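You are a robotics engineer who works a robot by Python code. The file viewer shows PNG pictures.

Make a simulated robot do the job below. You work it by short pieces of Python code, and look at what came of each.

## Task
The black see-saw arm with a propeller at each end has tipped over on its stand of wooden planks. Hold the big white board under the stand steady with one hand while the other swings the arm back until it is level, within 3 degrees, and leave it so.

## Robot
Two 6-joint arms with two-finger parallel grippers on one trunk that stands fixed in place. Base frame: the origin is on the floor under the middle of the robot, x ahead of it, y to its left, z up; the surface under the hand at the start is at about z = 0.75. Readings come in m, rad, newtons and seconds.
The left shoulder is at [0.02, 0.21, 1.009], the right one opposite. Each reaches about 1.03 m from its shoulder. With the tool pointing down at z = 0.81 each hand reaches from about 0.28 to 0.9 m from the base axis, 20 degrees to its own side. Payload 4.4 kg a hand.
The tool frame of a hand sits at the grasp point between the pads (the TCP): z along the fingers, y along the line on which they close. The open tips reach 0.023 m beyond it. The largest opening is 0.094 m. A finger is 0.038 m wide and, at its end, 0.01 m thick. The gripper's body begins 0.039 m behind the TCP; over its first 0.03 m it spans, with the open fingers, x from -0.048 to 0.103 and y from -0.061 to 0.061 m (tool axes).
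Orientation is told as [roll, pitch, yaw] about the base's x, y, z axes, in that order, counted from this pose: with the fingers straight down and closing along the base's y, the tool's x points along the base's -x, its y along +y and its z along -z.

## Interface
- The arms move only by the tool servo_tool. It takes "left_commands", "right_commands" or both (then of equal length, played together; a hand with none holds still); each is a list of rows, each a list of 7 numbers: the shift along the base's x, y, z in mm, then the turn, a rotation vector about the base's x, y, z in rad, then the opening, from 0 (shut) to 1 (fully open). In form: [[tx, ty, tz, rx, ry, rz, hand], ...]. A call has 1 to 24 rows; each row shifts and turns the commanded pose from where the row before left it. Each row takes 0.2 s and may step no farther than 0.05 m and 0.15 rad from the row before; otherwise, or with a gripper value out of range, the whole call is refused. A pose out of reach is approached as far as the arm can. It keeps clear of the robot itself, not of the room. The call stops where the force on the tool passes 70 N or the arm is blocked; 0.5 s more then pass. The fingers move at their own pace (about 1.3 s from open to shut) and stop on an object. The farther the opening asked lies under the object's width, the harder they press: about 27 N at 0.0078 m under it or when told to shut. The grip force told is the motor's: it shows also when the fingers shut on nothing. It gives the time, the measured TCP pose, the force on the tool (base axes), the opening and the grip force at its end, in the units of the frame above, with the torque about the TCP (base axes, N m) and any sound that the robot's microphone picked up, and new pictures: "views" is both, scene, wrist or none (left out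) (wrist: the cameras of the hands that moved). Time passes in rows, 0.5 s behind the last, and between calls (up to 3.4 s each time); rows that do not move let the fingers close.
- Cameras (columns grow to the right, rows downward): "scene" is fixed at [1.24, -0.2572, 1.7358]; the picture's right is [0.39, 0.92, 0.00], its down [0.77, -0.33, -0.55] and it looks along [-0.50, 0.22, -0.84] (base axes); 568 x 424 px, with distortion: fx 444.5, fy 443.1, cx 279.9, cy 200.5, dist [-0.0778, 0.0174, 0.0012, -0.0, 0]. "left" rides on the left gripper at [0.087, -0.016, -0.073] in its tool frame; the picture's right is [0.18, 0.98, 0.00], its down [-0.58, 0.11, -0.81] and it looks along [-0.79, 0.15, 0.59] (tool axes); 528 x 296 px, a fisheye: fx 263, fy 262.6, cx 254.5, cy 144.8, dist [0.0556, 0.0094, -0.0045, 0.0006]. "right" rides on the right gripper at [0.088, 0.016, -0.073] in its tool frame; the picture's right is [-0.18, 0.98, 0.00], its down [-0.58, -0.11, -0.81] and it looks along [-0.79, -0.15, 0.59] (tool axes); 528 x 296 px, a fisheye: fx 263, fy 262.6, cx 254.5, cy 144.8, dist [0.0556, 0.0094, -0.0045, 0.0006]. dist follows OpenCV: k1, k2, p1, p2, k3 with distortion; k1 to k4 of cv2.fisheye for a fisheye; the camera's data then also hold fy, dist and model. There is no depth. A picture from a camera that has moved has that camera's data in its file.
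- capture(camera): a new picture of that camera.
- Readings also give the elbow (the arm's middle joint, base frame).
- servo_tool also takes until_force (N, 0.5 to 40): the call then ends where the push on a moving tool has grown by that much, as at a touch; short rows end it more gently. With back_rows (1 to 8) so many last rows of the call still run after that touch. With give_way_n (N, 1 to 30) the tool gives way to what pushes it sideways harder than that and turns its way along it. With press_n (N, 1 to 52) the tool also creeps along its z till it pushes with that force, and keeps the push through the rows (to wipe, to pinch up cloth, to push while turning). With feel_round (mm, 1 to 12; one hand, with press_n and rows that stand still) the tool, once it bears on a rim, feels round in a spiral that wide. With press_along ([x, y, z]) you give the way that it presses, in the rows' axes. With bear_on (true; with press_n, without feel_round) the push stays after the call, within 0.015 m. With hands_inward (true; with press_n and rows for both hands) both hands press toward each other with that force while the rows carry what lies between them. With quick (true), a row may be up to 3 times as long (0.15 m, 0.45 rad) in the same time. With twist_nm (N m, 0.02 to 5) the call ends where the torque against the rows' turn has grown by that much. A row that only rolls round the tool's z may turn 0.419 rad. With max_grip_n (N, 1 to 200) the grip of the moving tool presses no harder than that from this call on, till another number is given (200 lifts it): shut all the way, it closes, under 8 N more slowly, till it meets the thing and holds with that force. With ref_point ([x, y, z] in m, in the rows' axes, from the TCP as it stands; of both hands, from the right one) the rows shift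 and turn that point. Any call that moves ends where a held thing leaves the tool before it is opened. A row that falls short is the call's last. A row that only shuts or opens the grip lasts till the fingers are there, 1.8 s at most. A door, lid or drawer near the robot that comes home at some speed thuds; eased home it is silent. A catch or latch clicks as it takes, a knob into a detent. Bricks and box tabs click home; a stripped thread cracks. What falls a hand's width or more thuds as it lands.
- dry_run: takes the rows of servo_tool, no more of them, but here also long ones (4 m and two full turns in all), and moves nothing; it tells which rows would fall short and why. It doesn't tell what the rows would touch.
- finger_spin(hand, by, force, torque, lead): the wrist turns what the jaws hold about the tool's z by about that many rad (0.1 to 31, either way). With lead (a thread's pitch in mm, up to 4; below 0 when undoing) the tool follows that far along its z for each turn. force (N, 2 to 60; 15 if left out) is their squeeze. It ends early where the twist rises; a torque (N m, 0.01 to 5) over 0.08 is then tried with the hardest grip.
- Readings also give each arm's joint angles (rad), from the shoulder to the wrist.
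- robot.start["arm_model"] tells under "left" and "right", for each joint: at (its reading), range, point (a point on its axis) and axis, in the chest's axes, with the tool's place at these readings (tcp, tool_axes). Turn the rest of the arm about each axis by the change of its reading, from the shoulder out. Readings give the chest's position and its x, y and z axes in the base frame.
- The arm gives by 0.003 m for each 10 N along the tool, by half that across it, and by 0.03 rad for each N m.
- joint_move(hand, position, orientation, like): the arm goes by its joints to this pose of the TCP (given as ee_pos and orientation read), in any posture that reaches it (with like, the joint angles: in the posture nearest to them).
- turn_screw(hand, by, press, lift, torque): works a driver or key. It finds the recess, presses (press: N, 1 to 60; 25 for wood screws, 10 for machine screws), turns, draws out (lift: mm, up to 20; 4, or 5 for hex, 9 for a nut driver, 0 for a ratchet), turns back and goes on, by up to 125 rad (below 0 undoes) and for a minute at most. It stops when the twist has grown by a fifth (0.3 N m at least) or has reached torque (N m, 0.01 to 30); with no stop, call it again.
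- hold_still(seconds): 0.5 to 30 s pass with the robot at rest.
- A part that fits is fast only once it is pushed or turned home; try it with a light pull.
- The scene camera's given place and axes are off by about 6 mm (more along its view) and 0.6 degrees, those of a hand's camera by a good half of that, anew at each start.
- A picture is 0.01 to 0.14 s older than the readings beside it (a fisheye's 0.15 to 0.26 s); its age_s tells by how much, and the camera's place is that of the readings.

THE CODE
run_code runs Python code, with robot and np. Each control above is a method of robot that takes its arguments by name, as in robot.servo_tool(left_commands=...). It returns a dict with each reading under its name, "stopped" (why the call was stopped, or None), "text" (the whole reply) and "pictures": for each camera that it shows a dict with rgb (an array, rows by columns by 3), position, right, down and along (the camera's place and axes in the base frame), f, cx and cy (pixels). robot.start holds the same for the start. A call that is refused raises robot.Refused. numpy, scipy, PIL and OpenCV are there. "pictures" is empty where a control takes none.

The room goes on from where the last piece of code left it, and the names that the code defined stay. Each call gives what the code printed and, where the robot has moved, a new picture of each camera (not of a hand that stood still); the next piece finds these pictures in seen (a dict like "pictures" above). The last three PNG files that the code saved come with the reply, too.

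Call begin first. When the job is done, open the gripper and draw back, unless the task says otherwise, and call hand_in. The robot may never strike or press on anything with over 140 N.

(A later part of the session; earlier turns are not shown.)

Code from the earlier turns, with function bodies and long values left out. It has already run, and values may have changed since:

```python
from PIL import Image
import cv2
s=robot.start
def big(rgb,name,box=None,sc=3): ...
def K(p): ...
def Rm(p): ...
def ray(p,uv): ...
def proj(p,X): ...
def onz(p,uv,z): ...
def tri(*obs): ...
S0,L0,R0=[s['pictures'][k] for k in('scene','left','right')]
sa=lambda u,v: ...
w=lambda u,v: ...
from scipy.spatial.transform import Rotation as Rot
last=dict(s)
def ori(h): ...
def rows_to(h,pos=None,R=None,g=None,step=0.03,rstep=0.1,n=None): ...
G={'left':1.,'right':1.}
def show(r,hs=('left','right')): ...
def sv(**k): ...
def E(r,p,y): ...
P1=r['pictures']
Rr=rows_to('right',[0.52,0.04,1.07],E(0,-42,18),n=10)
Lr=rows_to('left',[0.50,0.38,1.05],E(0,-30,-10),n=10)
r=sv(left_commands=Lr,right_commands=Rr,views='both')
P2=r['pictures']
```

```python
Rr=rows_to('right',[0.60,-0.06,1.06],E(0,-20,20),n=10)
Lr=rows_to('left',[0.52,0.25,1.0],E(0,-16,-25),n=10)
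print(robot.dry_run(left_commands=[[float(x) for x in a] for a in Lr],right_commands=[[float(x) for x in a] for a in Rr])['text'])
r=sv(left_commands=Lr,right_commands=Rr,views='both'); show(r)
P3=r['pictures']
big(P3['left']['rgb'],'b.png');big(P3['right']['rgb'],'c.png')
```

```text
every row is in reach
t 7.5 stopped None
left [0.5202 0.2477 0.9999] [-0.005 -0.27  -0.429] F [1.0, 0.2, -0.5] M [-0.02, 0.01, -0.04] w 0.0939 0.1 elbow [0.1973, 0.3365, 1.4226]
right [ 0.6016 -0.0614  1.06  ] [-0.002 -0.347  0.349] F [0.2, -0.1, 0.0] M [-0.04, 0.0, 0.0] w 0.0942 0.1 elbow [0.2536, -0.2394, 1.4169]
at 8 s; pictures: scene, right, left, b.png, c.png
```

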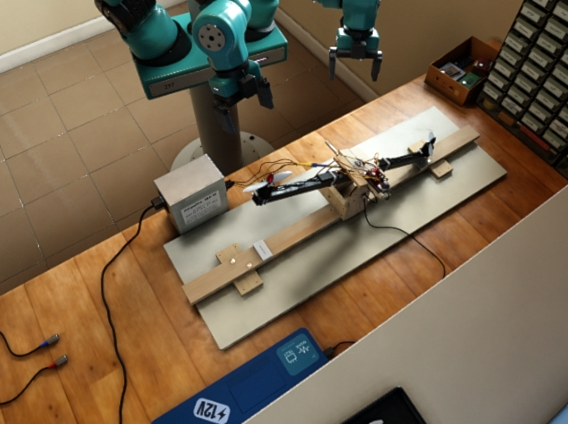

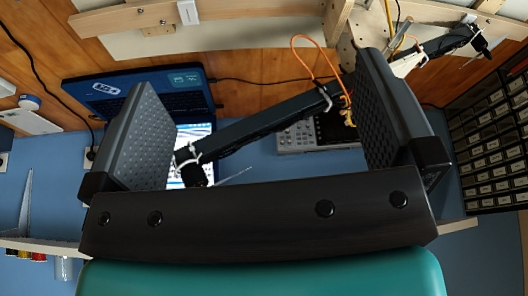

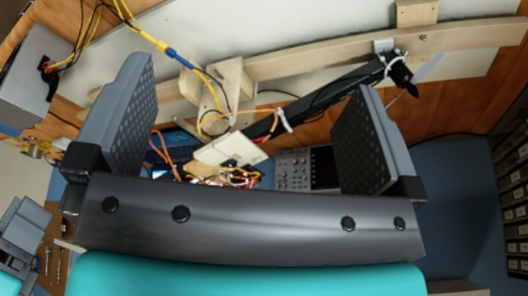

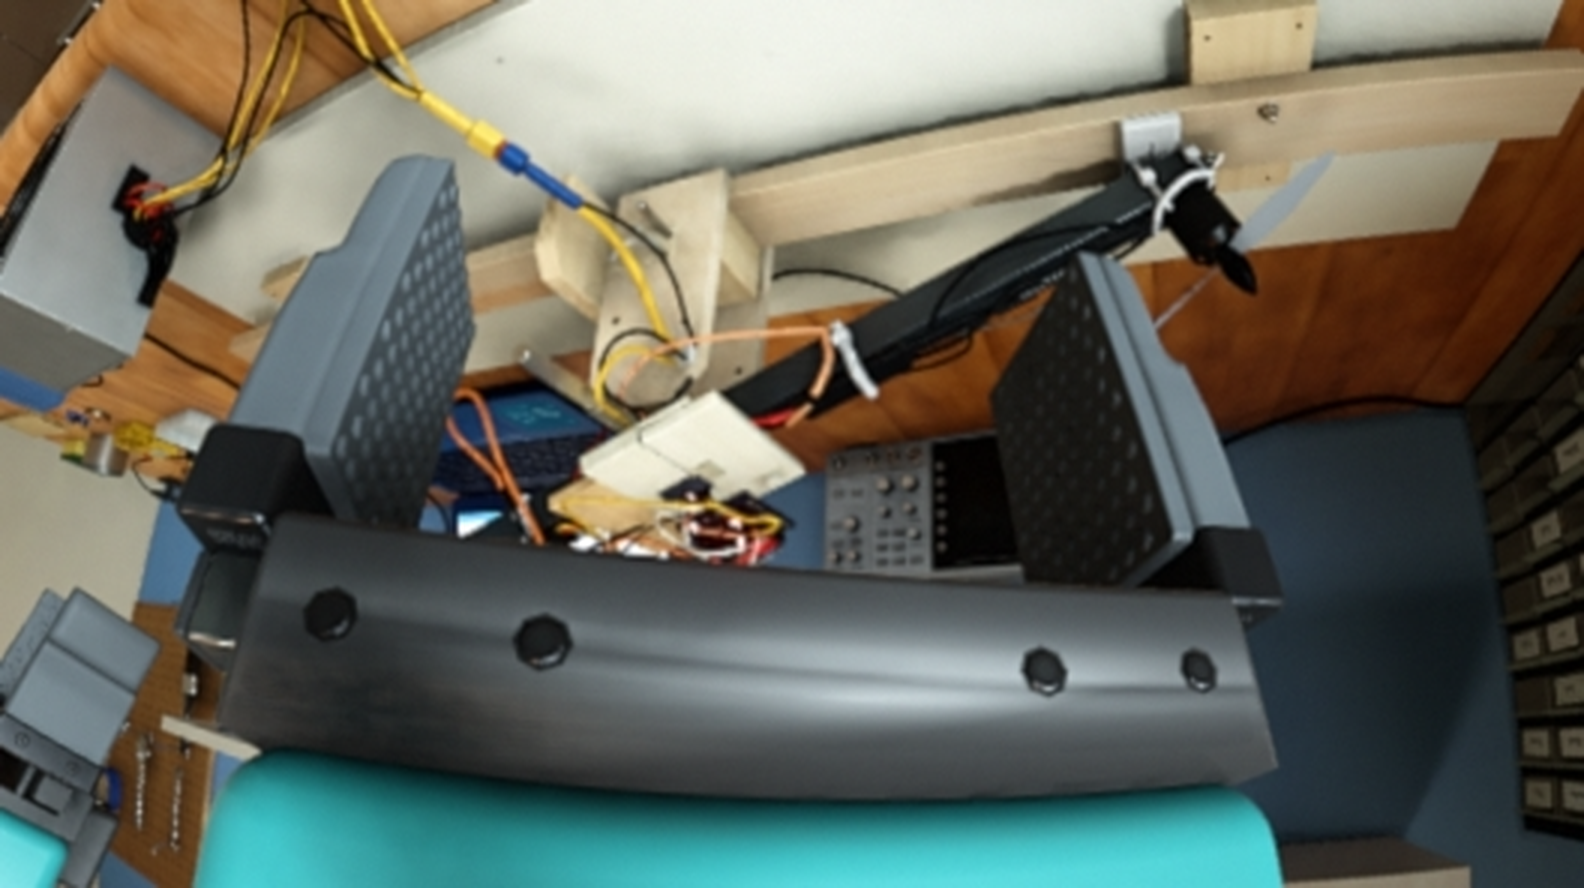

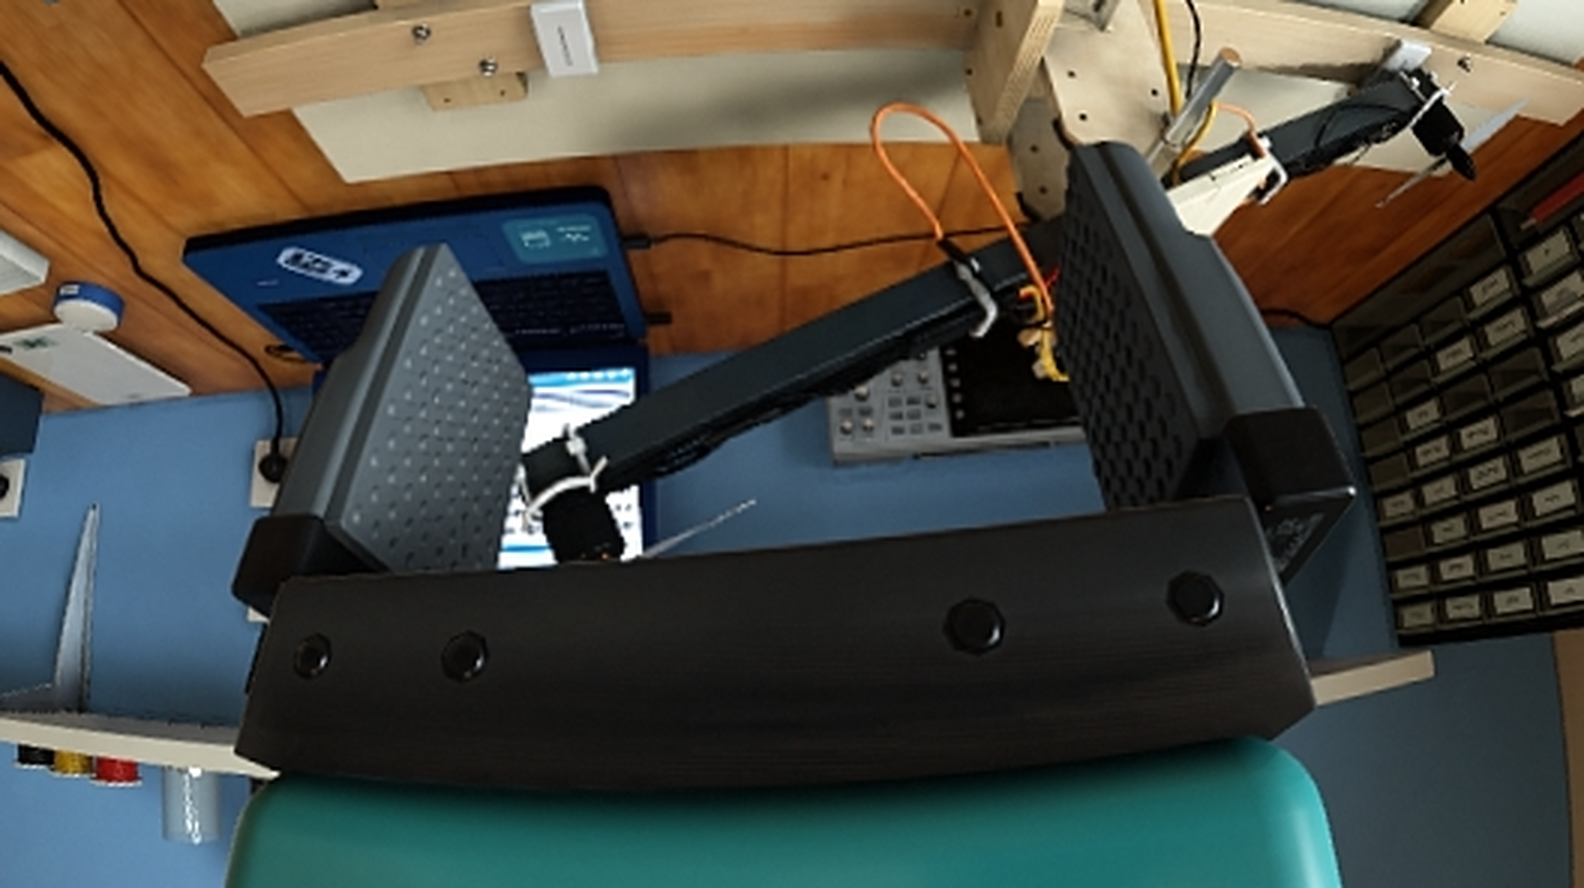

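```python
L1,R1,L2,R2,L3,R3=P1['left'],P1['right'],P2['left'],P2['right'],P3['left'],P3['right']
T={}
T['lspin']=tri((L0,w(1000,205)),(L1,w(937,263)),(L2,w(851,102)),(L3,w(1254,292)),(R1,w(1452,186)),(R3,w(1472,178)))
T['rspin']=tri((L1,w(74,560)),(L2,w(75,459)),(S0,sa(524,378)))
T['rprop_in']=tri((R1,w(857,455)),(R3,w(756,501)),(S0,sa(607,371)),(R0,w(1356,346)))
T['lprop_in']=tri((L0,w(893,254)),(L1,w(840,294)),(L2,w(750,143)),(R3,w(1378,206)))
T['lprop_out']=tri((L0,w(1067,113)),(L1,w(1013,177)),(L3,w(1334,156)),(R3,w(1526,102)))
T['rod']=tri((L0,w(405,52)),(L2,w(197,112)),(L3,w(526,355)),(R3,w(1230,57)),(R1,w(1199,102)))
T['rtie_lo']=tri((R1,w(716,402)),(R3,w(571,428)))
T['rtie2']=tri((R1,w(1028,331)),(R3,w(980,334)),(R2,w(705,165)))
T['ltie2']=tri((L0,w(672,231)),(L1,w(630,292)),(L2,w(516,162)),(L3,w(875,396)))
T['s1']=tri((R0,w(934,103)),(L0,w(99,148)),(R1,w(574,105)),(R3,w(421,33)),(L1,w(101,161)))
T['s2']=tri((R0,w(982,133)),(L0,w(146,176)),(R1,w(626,133)),(R3,w(488,67)),(L1,w(148,183)))
T['s3']=tri((L0,w(1019,100)),(L1,w(976,140)),(L3,w(1269,112)),(R1,w(1443,88)),(R3,w(1465,64)))
T['bfr']=tri((R0,w(820,287)),(L0,w(108,281)),(R1,w(493,231)),(R3,w(346,182)),(L1,w(124,247)))
T['bfl']=tri((L0,w(1143,277)),(L1,w(1116,264)),(L2,w(1149,87)),(L3,w(1456,228)))
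d=T['bfl'][0]-T['bfr'][0]; print(d, np.degrees(np.arctan2(-d[0],d[1])))
yaw=np.radians(9.3); U=np.array([-np.sin(yaw),np.cos(yaw),0]); V=np.array([np.cos(yaw),np.sin(yaw),0]); Z=np.array([0,0,1.])
O=np.array([0.745,0.15,0])
def loc(X): return np.array([(X-O)@V,(X-O)@U,X[2]])
def glob(v,u,z): return O+v*V+u*U+z*Z
for k,(X,e) in T.items(): print(k,X,'vuz',loc(X),np.round(np.array(e)*1000,1))
```

```text
[-0.1539  0.8814  0.0071] 9.905297841196868
lspin [0.7081 0.4024 0.8757] vuz [0.0044 0.255  0.8757] [1.8 1.4 0.8 2.2 0.3 1.5]
rspin [ 0.7893 -0.0798  1.0813] vuz [ 0.0066 -0.2339  1.0813] [1.  2.5 3.2]
rprop_in [ 0.771  -0.0329  1.0403] vuz [-0.0039 -0.1847  1.0403] [0.2 1.4 1.2 1. ]
lprop_in [0.7528 0.3563 0.8771] vuz [0.041  0.2023 0.8771] [1.8 0.5 1.4 1.3]
lprop_out [0.6637 0.4325 0.8405] vuz [-0.0346  0.2919  0.8405] [2.2 1.4 2.4 1.8]
rod [0.6445 0.1184 0.9187] vuz [-0.1042 -0.015   0.9187] [0.7 0.7 2.2 1.5 0.9]
rtie_lo [ 0.7713 -0.0994  1.0113] vuz [-0.0144 -0.2504  1.0113] [0.8 0.8]
rtie2 [0.776  0.0695 0.9687] vuz [ 0.0176 -0.0845  0.9687] [0.6 1.1 0.8]
ltie2 [0.7402 0.2372 0.9015] vuz [0.0094 0.0868 0.9015] [2.2 1.8 2.6 1.3]
s1 [ 0.7915 -0.1849  0.795 ] vuz [-0.0082 -0.3381  0.795 ] [1.3 1.3 0.6 2.2 1.6]
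s2 [ 0.8182 -0.1538  0.7943] vuz [ 0.0231 -0.3116  0.7943] [0.7 2.6 0.3 2.  1.6]
s3 [0.6853 0.4235 0.7969] vuz [-0.0147  0.2796  0.7969] [3.  0.8 1.8 0.9 1.5]
bfr [ 0.9662 -0.2799  0.7629] vuz [ 0.1489 -0.46    0.7629] [1.  3.  0.8 2.6 1.2]
bfl [0.8123 0.6015 0.77  ] vuz [0.1394 0.4347 0.77  ] [3.3 4.1 1.6 3.4]
at 8 s; pictures: none, as the robot has not moved
```

```python
from PIL import ImageDraw
yaw=np.radians(9.8); U=np.array([-np.sin(yaw),np.cos(yaw),0]); V=np.array([np.cos(yaw),np.sin(yaw),0])
O=np.array([0.752,0.14,0])
for k,(X,e) in T.items(): print(k,'vuz',loc(X))
def rect(p,v,ur=(-0.30,0.30),zr=(0.78,1.10),res=0.0004,gam=0.6,grid=True):
    us=np.arange(ur[1],ur[0],-res); zs=np.arange(zr[1],zr[0],-res)
    uu,zz=np.meshgrid(us,zs); X=O+v*V+uu[...,None]*U+zz[...,None]*Z
    if p['model']=='fisheye': uv=proj(p,X.reshape(-1,3))
    else:
        c=(X.reshape(-1,3)-p['position'])@Rm(p); x=c[:,0]/c[:,2];y=c[:,1]/c[:,2];r2=x*x+y*y;k=p['dist'];f=1+k[0]*r2+k[1]*r2*r2
        uv=np.c_[p['f']*(x*f+2*k[2]*x*y)+p['cx'],p['fy']*(y*f+k[2]*(r2+2*y*y))+p['cy']]
    uv=uv.reshape(*uu.shape,2).astype(np.float32)
    im=cv2.remap(p['rgb'],uv[...,0],uv[...,1],cv2.INTER_CUBIC)
    im=Image.fromarray((255*(im/255.)**gam).astype(np.uint8)); d=ImageDraw.Draw(im,'RGBA')
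    if grid:
        for u in np.arange(np.ceil(ur[0]/.05)*.05,ur[1],.05):
            x=(ur[1]-u)/res; d.line([(x,0),(x,im.height)],fill=(0,255,0,90)); d.text((x+2,2),'%.2f'%u,fill=(255,255,0))
        for z in np.arange(np.ceil(zr[0]/.05)*.05,zr[1],.05):
            y=(zr[1]-z)/res; d.line([(0,y),(im.width,y)],fill=(0,255,0,90)); d.text((2,y+2),'%.2f'%z,fill=(255,255,0))
    return im
rect(R3,-0.012).save('a.png');rect(L1,-0.012).save('b.png');rect(S0,0.0).save('c.png')
```

```text
lspin vuz [0.0014 0.266  0.8757]
rspin vuz [-0.0006 -0.2229  1.0813]
rprop_in vuz [-0.0107 -0.1736  1.0403]
lprop_in vuz [0.0376 0.213  0.8771]
lprop_out vuz [-0.0372  0.3032  0.8405]
rod vuz [-0.1096 -0.003   0.9187]
rtie_lo vuz [-0.0218 -0.2392  1.0113]
rtie2 vuz [ 0.0116 -0.0736  0.9687]
ltie2 vuz [0.0049 0.0977 0.9015]
s1 vuz [-0.0164 -0.3269  0.795 ]
s2 vuz [ 0.0152 -0.3008  0.7943]
s3 vuz [-0.0175  0.2907  0.7969]
bfr vuz [ 0.1396 -0.4503  0.7629]
bfl vuz [0.138  0.4445 0.77  ]
at 8 s; pictures: a.png, b.png, c.png
```

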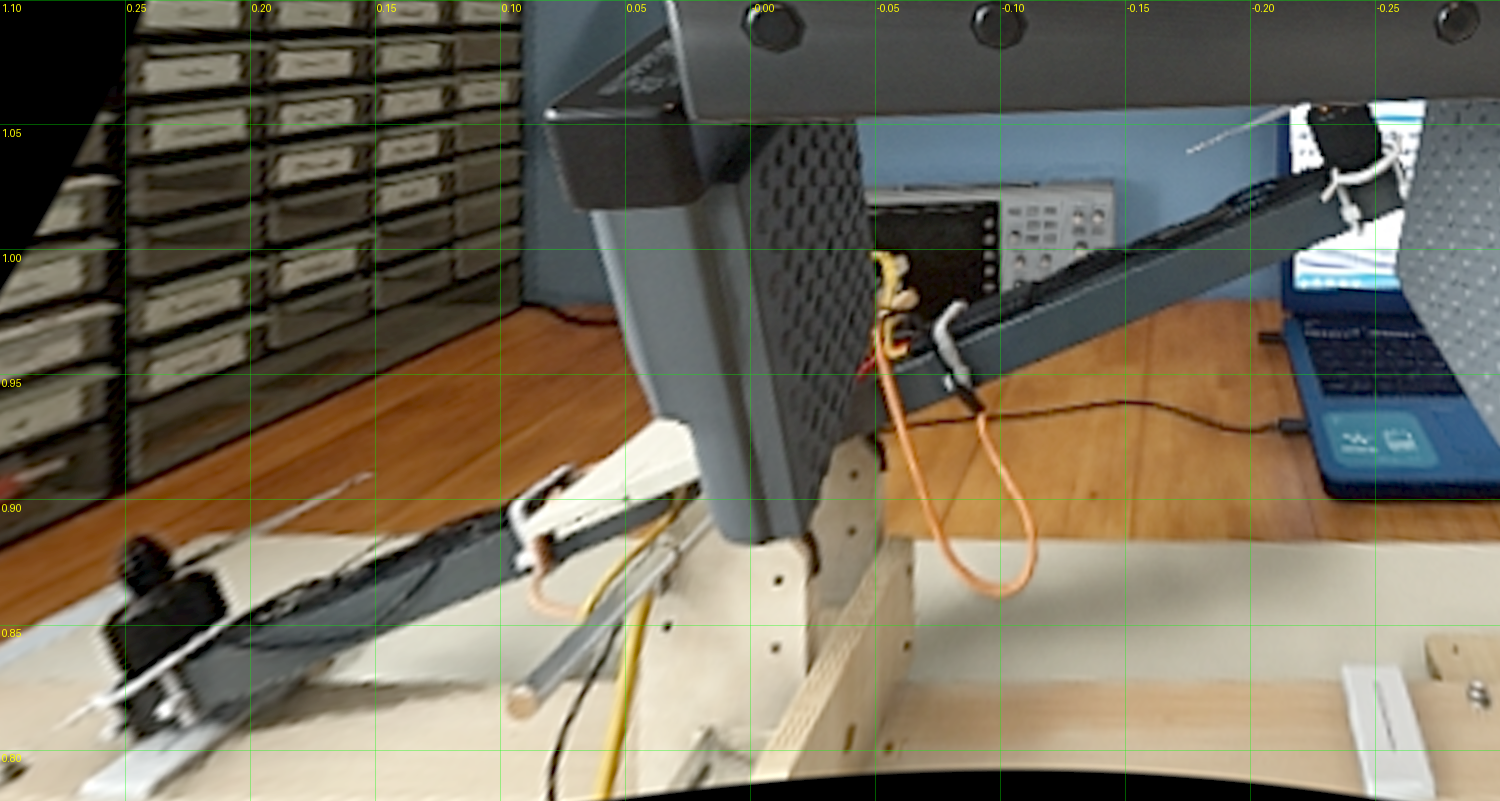

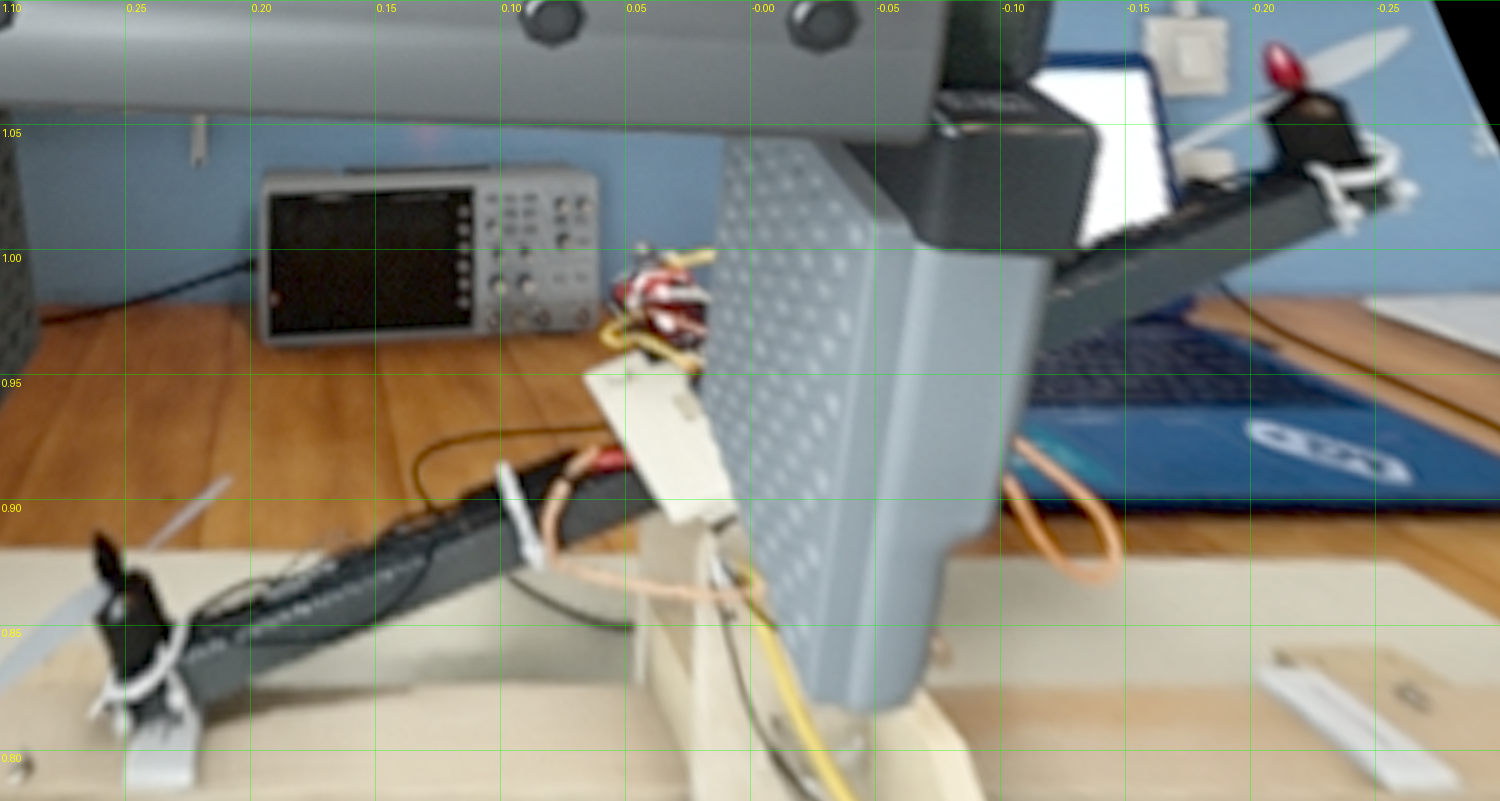

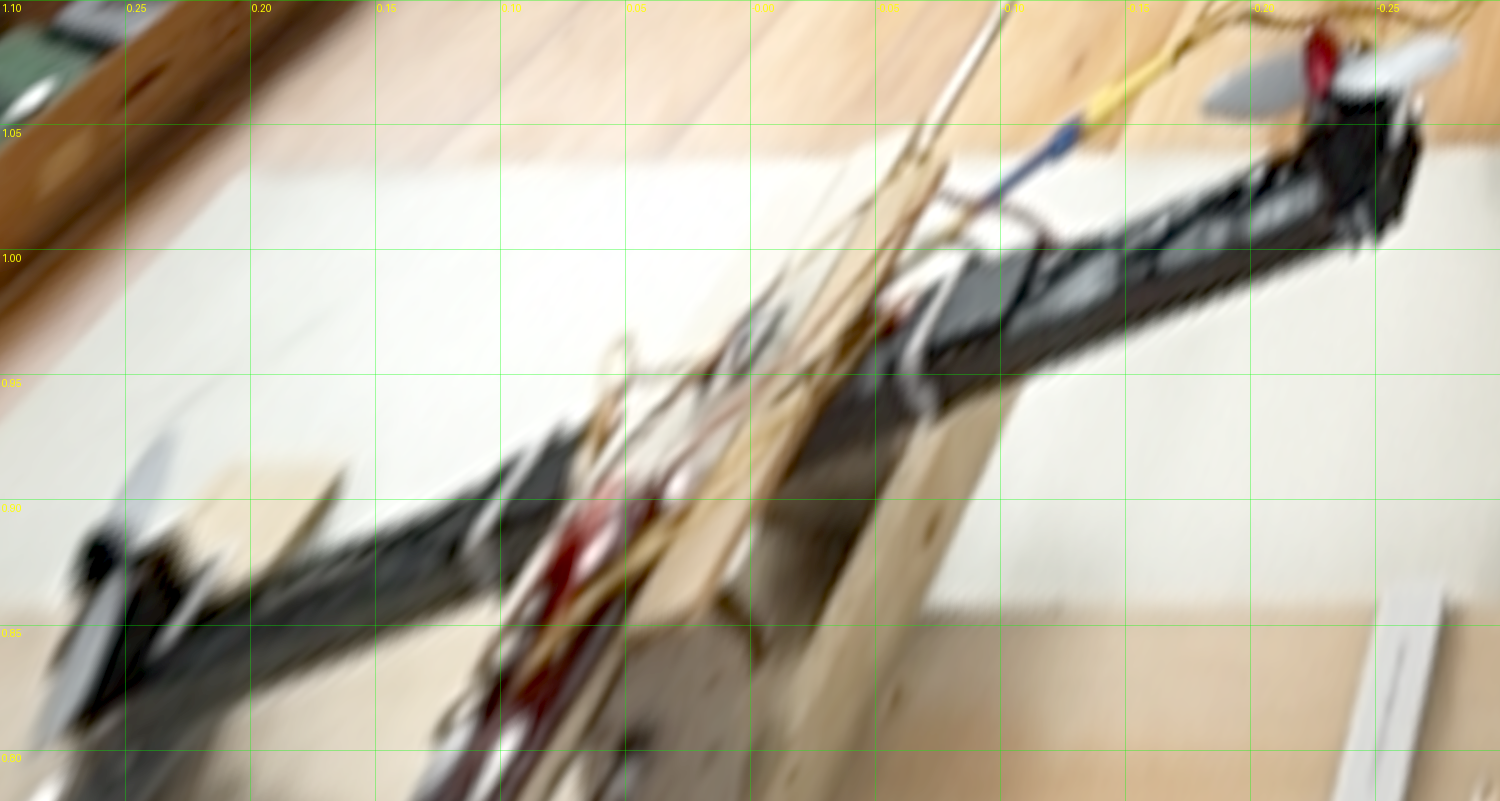

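```python
pL=glob(-0.11,0.21,0.93); print(pL)
r=sv(left_commands=rows_to('left',pL,E(0,0,9.8),g=0.,n=10),views='none'); show(r,['left'])
r=sv(left_commands=rows_to('left',glob(-0.11,0.21,0.83),E(0,0,9.8),n=6)+[[0,0,0,0,0,0,0]]*2,views='both'); show(r,['left'])
big(r['pictures']['scene']['rgb'],'a.png',(240,30,540,260),4)
```

```text
[0.6079 0.3282 0.93  ]
t 9.9 stopped None
left [0.6082 0.3287 0.9306] [ 0.003 -0.006  0.163] F [0.1, -0.3, 0.3] M [-0.05, 0.0, -0.02] w 0.0 20.7 elbow [0.3106, 0.3414, 1.3532]
t 11.6 stopped None
left [0.6073 0.3291 0.8276] [-0.001 -0.001  0.171] F [0.0, -0.1, 0.6] M [-0.03, -0.01, 0.0] w 0.0 21.4 elbow [0.3601, 0.3532, 1.297]
at 12 s; pictures: scene, left, a.png
```

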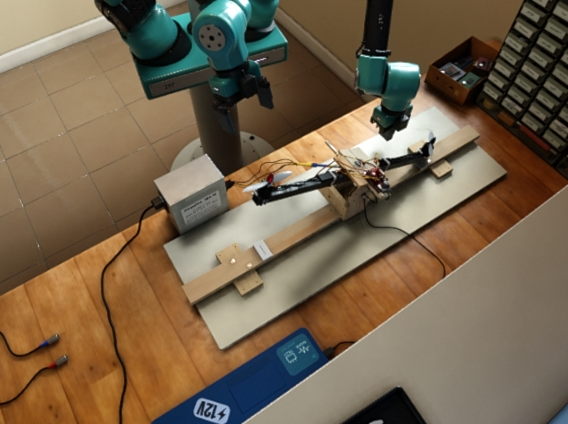

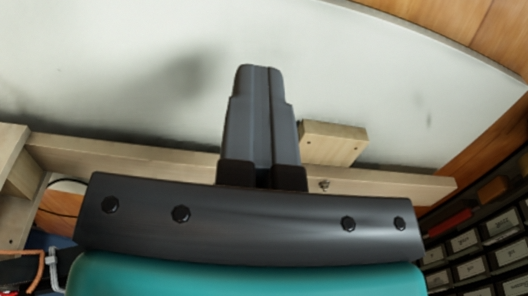

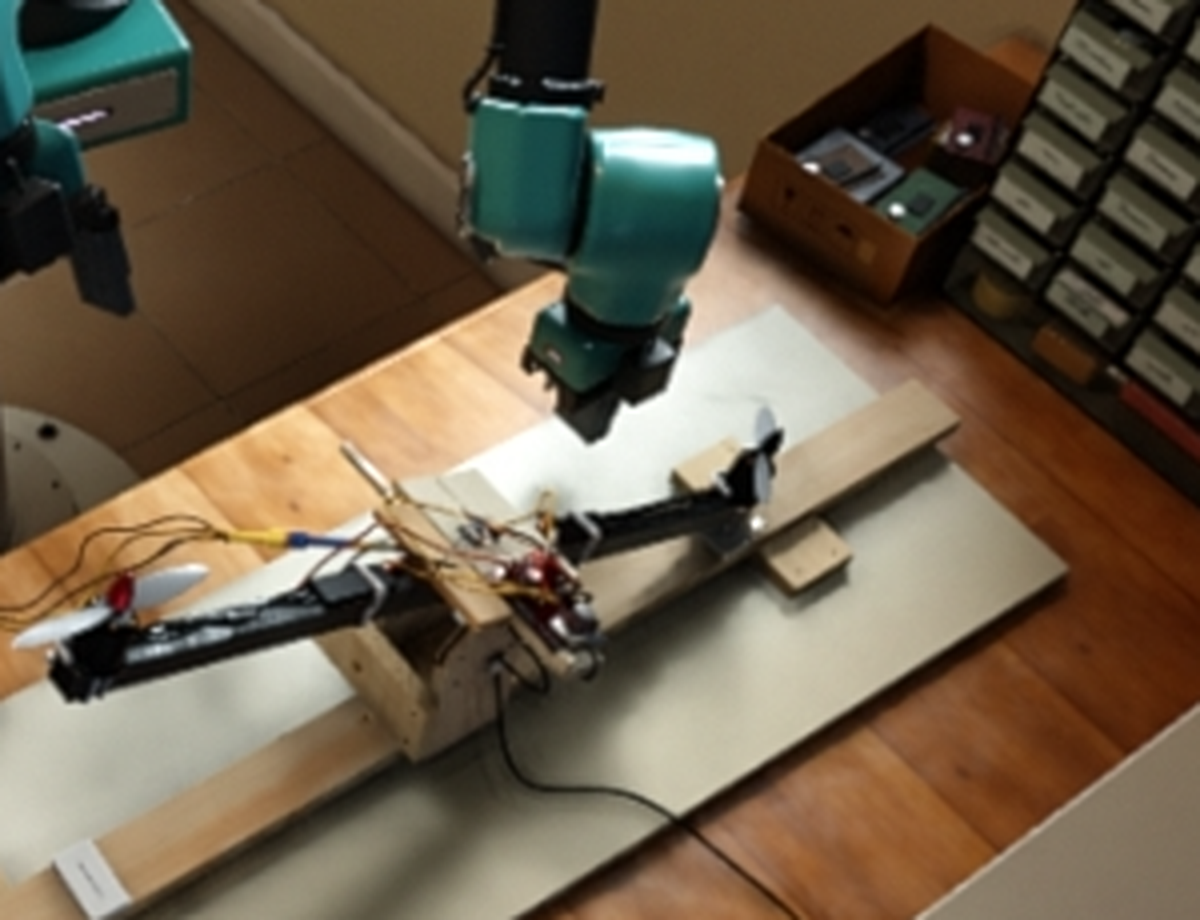

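```python
r=sv(left_commands=[[0,0,-5,0,0,0,0]]*5+[[0,0,-2.5,0,0,0,0]]*12,until_force=4,views='none'); print(r['text'])
if r['stopped']:
    r=sv(left_commands=[[0,0,0,0,0,0,0]]*10,press_n=20,bear_on=True,views='both'); print(r['text'])
```

```text
t: 14.8
left_ee_pos: [0.6089, 0.3283, 0.7896]
left_orientation: [-0.001, -0.001, 0.171]
left_ft_force: [-0.6, -0.1, 0.6]
left_moment: [-0.02, -0.02, -0.01]
left_gripper_width: 0.0
left_grip_force: 21.1
left_joint angles: [0.127, 0.794, 0.0, 1.911, -0.756, 0.515, 0.723]
left_elbow: [0.3795, 0.3566, 1.2714]
right_ee_pos: [0.6016, -0.0613, 1.0601]
right_orientation: [-0.002, -0.347, 0.347]
right_ft_force: [-0.5, -0.1, -0.4]
right_moment: [0.01, 0.02, -0.04]
right_gripper_width: 0.0942
right_grip_force: 0.0
right_joint angles: [-0.456, 0.492, 0.0, 1.965, -0.656, 0.579, 0.585]
right_elbow: [0.2536, -0.2394, 1.4169]
left joints allow a turn about the tool's z of: [3.665, -2.269]
chest position: [0.0004, -0.001, 1.0086]
chest axes: [[1.0, 0.0, 0.0], [0.0, 1.0, 0.0], [0.0, 0.0, 1.0]]
stopped in row 13 (left hand): the force on the tool changed by as much as was asked; the commanded pose now lies on the row's line, as far along as the tool got
t: 16.9
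left_ee_pos: [0.6089, 0.3282, 0.7896]
left_orientation: [0.0, -0.001, 0.171]
left_ft_force: [-1.8, 3.1, 19.4]
left_mean force: [-1.55, 2.73, 18.56]
left_still pressing with: 20
left_moment: [0.07, 0.16, -0.02]
left_gripper_width: 0.0
left_grip_force: 21.6
left_joint angles: [0.127, 0.794, 0.0, 1.911, -0.761, 0.517, 0.728]
left_elbow: [0.379, 0.3554, 1.2749]
right_ee_pos: [0.6013, -0.0615, 1.0602]
right_orientation: [-0.002, -0.349, 0.349]
right_ft_force: [0.5, -0.5, 0.7]
right_mean force: [0.12, 0.12, 0.01]
right_moment: [-0.02, -0.01, -0.01]
right_gripper_width: 0.0942
right_grip_force: 0.1
right_joint angles: [-0.456, 0.49, 0.0, 1.965, -0.656, 0.579, 0.585]
right_elbow: [0.2536, -0.2394, 1.4169]
left joints allow a turn about the tool's z of: [3.665, -2.269]
chest position: [0.0002, -0.0011, 1.0086]
chest axes: [[1.0, 0.0, 0.0003], [0.0, 1.0, 0.0001], [-0.0003, -0.0001, 1.0]]
at 17 s; pictures: scene, left
```

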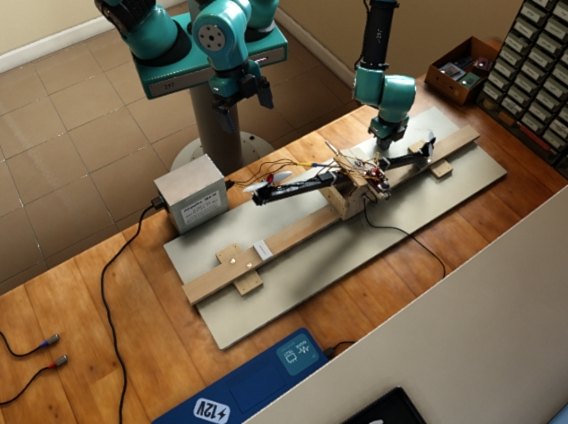

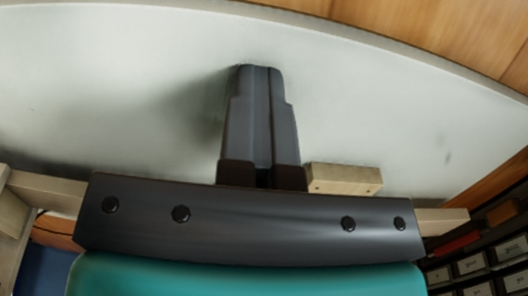

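```python
PIV=glob(0,-0.002,0.919)
def bp(sv_,h,th,v=0.):
    t=np.radians(th); return PIV+v*V+sv_*(-U*np.cos(t)+Z*np.sin(t))+h*(U*np.sin(t)+Z*np.cos(t))
th0=22.7
a=bp(0.162,0.14,th0,v=-0.15); b=bp(0.162,0.14,th0); c=bp(0.162,0.085,th0)
print(a,b,c)
rows=rows_to('right',a,E(-th0,0,9.8),g=0.,n=10)
print(robot.dry_run(right_commands=[[float(x) for x in q] for q in rows+[[*((b-a)*1000),0,0,0,0],[*((c-b)*1000),0,0,0,0]]])['text'])
r=sv(right_commands=rows,views='none'); show(r)
r=sv(right_commands=rows_to('right',b,E(-th0,0,9.8),n=8),views='both'); show(r)
big(r['pictures']['scene']['rgb'],'a.png',(200,60,500,290),4);big(r['pictures']['right']['rgb'],'c.png')
```

```text
[0.6208 0.0185 1.1107] [0.7686 0.044  1.1107] [0.7722 0.0231 1.0599]
every row is in reach
t 19.3 stopped None
left [0.6089 0.3282 0.7896] [ 0.    -0.001  0.171] F [-3.0, 2.3, 19.9] M [0.05, 0.15, -0.02] w 0.0 21.3 elbow [0.3792, 0.3562, 1.2699]
right [0.6194 0.0194 1.109 ] [-0.397  0.007  0.168] F [-0.6, 0.8, -0.4] M [0.0, 0.01, 0.02] w 0.0 21.7 elbow [0.3005, -0.1182, 1.3724]
t 21.4 stopped None
left [0.6089 0.3282 0.7896] [ 0.    -0.001  0.171] F [-2.6, 2.9, 19.0] M [0.04, 0.16, -0.02] w 0.0 21.0 elbow [0.3798, 0.3526, 1.2744]
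right [0.7684 0.0445 1.1101] [-0.393 -0.003  0.173] F [-0.8, 0.1, -0.2] M [-0.02, -0.02, 0.0] w 0.0 20.7 elbow [0.4024, -0.0309, 1.2137]
at 21 s; pictures: scene, right, a.png, c.png
```

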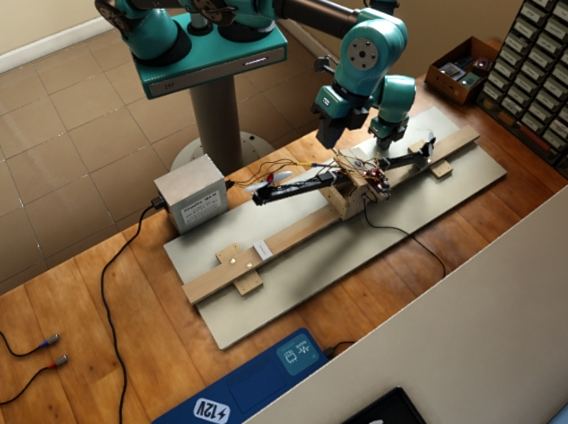

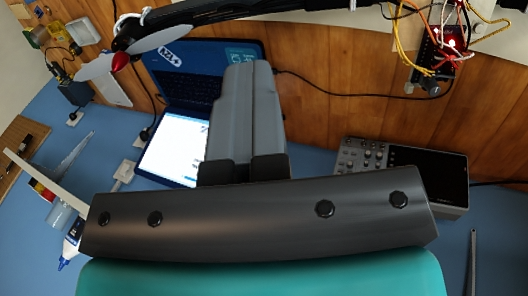

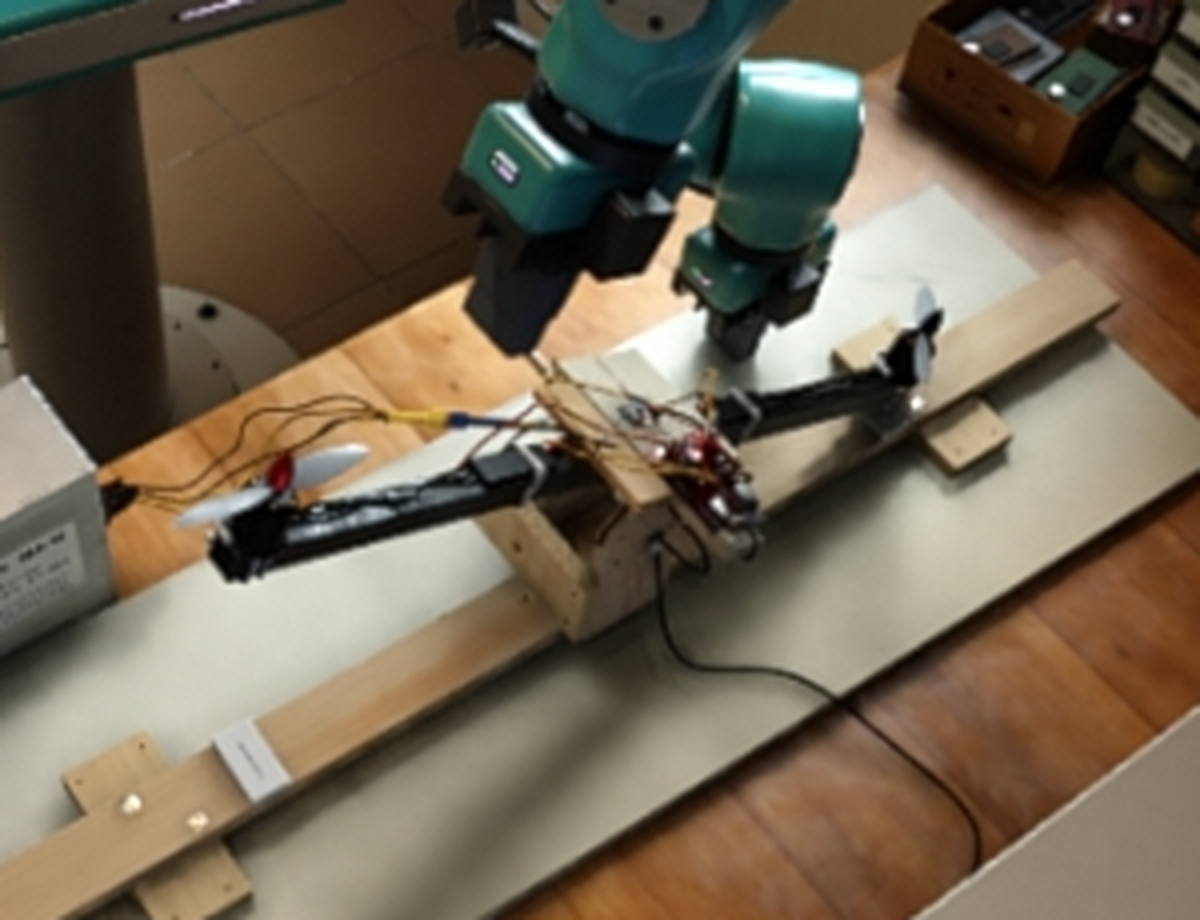

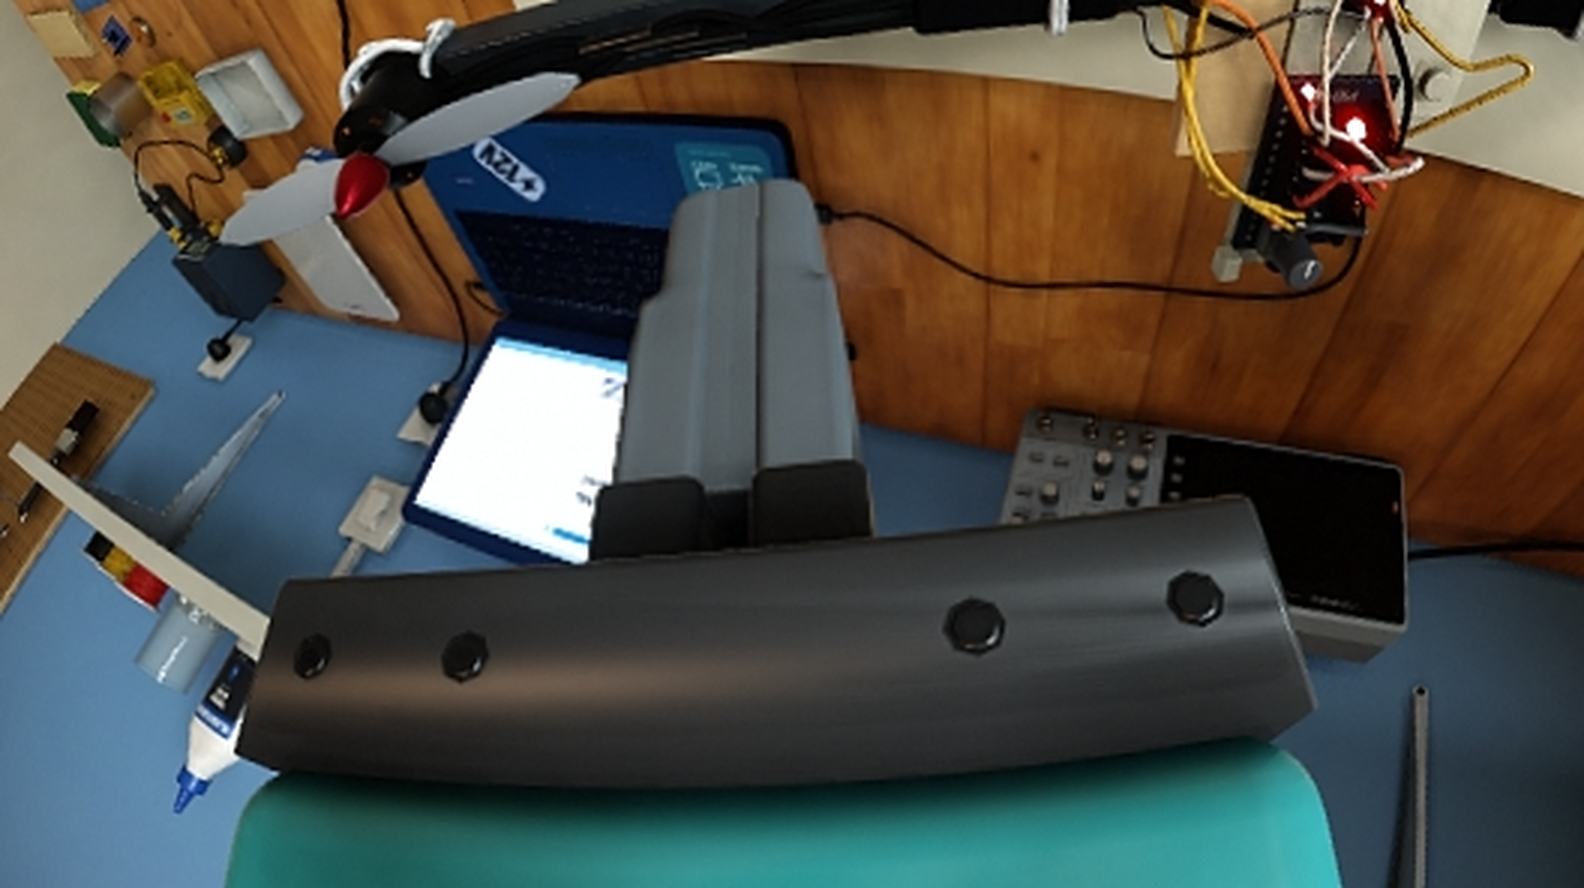

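```python
R4=r['pictures']['right']
print(loc(tri((R4,w(578,79)),(R3,w(756,501)),(R1,w(857,455)))[0]))
r=sv(right_commands=rows_to('right',bp(0.158,0.062,th0),E(-th0,0,9.8),n=8)+[[0,0,0,0,0,0,0]]*2,views='both'); show(r)
R5=r['pictures']['right']
im=Image.fromarray((255*(R5['rgb']/255.)**0.65).astype(np.uint8)).resize((1584,888),Image.LANCZOS); d=ImageDraw.Draw(im)
for v in(-0.01,0.01):
    for s_ in np.arange(0.06,0.27,0.02):
        x,y=(proj(R5,bp(s_,0.01,th0,v))[0]+.5)*3; d.ellipse([x-3,y-3,x+3,y+3],fill=(0,255,0)); d.text((x+4,y),'%.2f'%s_,fill=(255,255,0))
im.save('c.png')
big(r['pictures']['scene']['rgb'],'a.png',(200,60,500,290),4)
```

```text
[-0.0103 -0.1741  1.0396]
t 23.5 stopped None
left [0.6089 0.3282 0.7896] [ 0.    -0.001  0.171] F [-1.6, 3.1, 21.6] M [0.05, 0.11, -0.03] w 0.0 21.1 elbow [0.3798, 0.3526, 1.2744]
right [0.7745 0.0178 1.0383] [-0.403  0.     0.17 ] F [-0.3, 0.1, 0.0] M [0.0, -0.03, -0.02] w 0.0 21.3 elbow [0.4085, -0.0648, 1.2261]
at 24 s; pictures: scene, right, c.png, a.png
```

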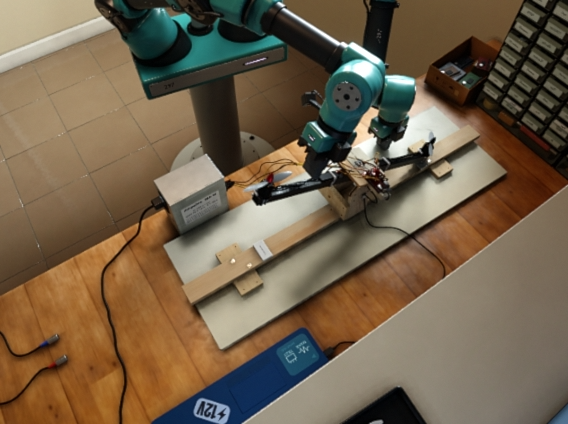

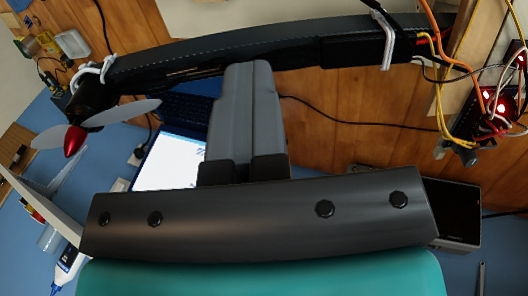

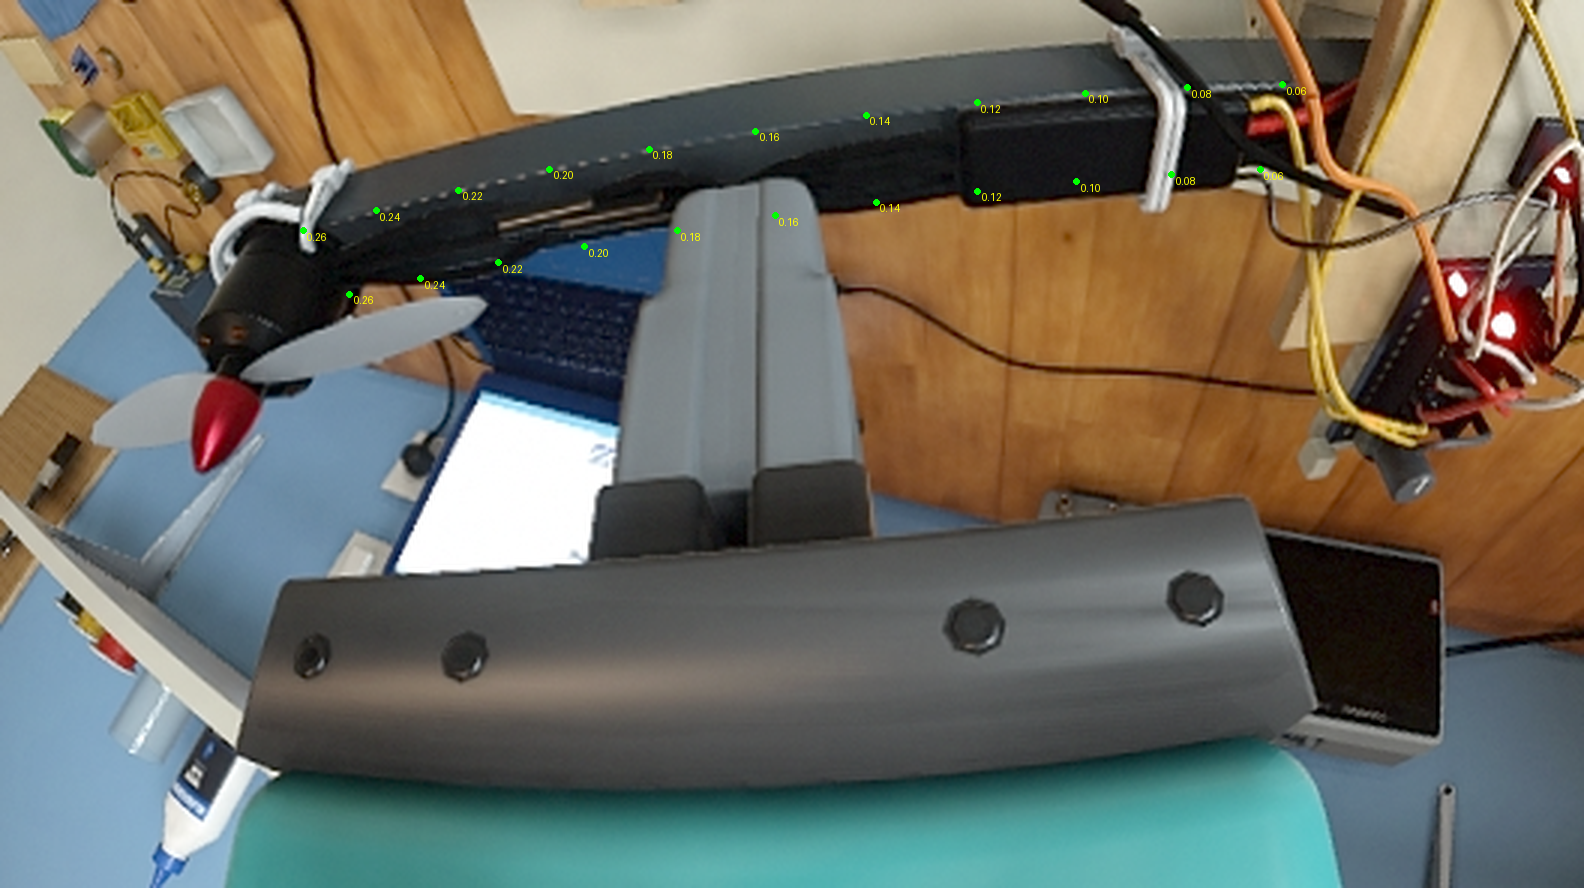

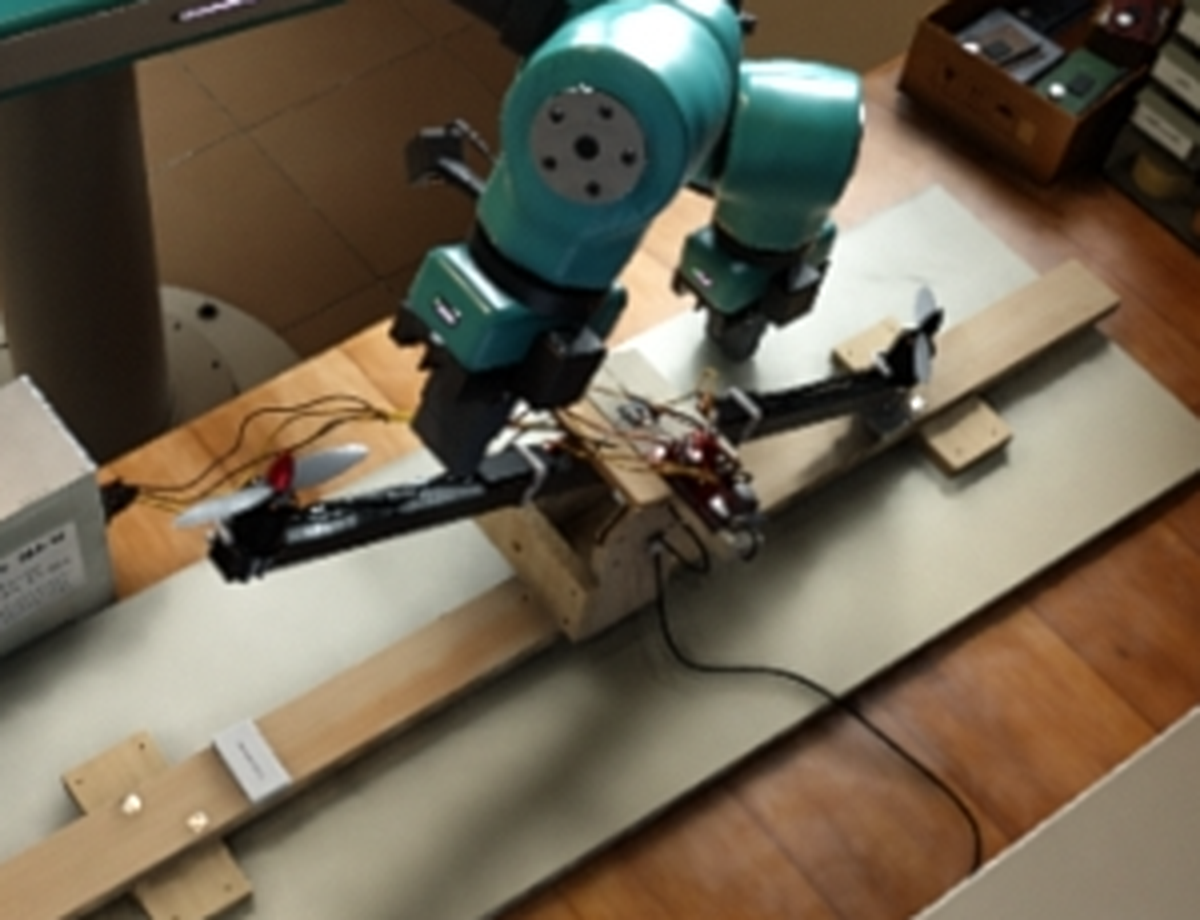

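```python
def sh(X,th):
    t=np.radians(th); d=np.array(X)-PIV
    return np.array([d@(-U*np.cos(t)+Z*np.sin(t)),d@(U*np.sin(t)+Z*np.cos(t)),d@V])
r=sv(right_commands=rows_to('right',bp(0.158,0.030,th0),E(-th0,0,9.8),n=16)+[[0,0,0,0,0,0,0]]*3,until_force=3,views='both'); show(r); print(r['text'][-400:]); print(sh(r['right_ee_pos'],th0))
big(r['pictures']['right']['rgb'],'c.png')
big(r['pictures']['scene']['rgb'],'a.png',(200,60,500,290),4)
```

```text
t 27.5 stopped None
left [0.6089 0.3281 0.7896] [ 0.    -0.001  0.171] F [-2.6, 2.9, 19.5] M [0.06, 0.13, -0.02] w 0.0 21.8 elbow [0.3798, 0.3526, 1.2744]
right [0.7732 0.0059 1.0086] [-0.393 -0.008  0.171] F [0.1, 0.8, 0.1] M [0.04, 0.0, 0.02] w 0.0 21.4 elbow [0.4133, -0.0715, 1.2299]
rce: [-0.25, -0.13, -0.14]
right_moment: [0.04, 0.0, 0.02]
right_gripper_width: 0.0
right_grip_force: 21.4
right_joint angles: [-0.476, 1.131, 0.0, 0.948, -0.688, 1.424, 0.525]
right_elbow: [0.4133, -0.0715, 1.2299]
right joints allow a turn about the tool's z of: [2.443, -3.491]
chest position: [0.0002, -0.0011, 1.0086]
chest axes: [[1.0, 0.0, 0.0003], [0.0, 1.0, 0.0001], [-0.0003, -0.0001, 1.0]]
[ 0.158   0.031  -0.0019]
at 28 s; pictures: scene, right, c.png, a.png
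```

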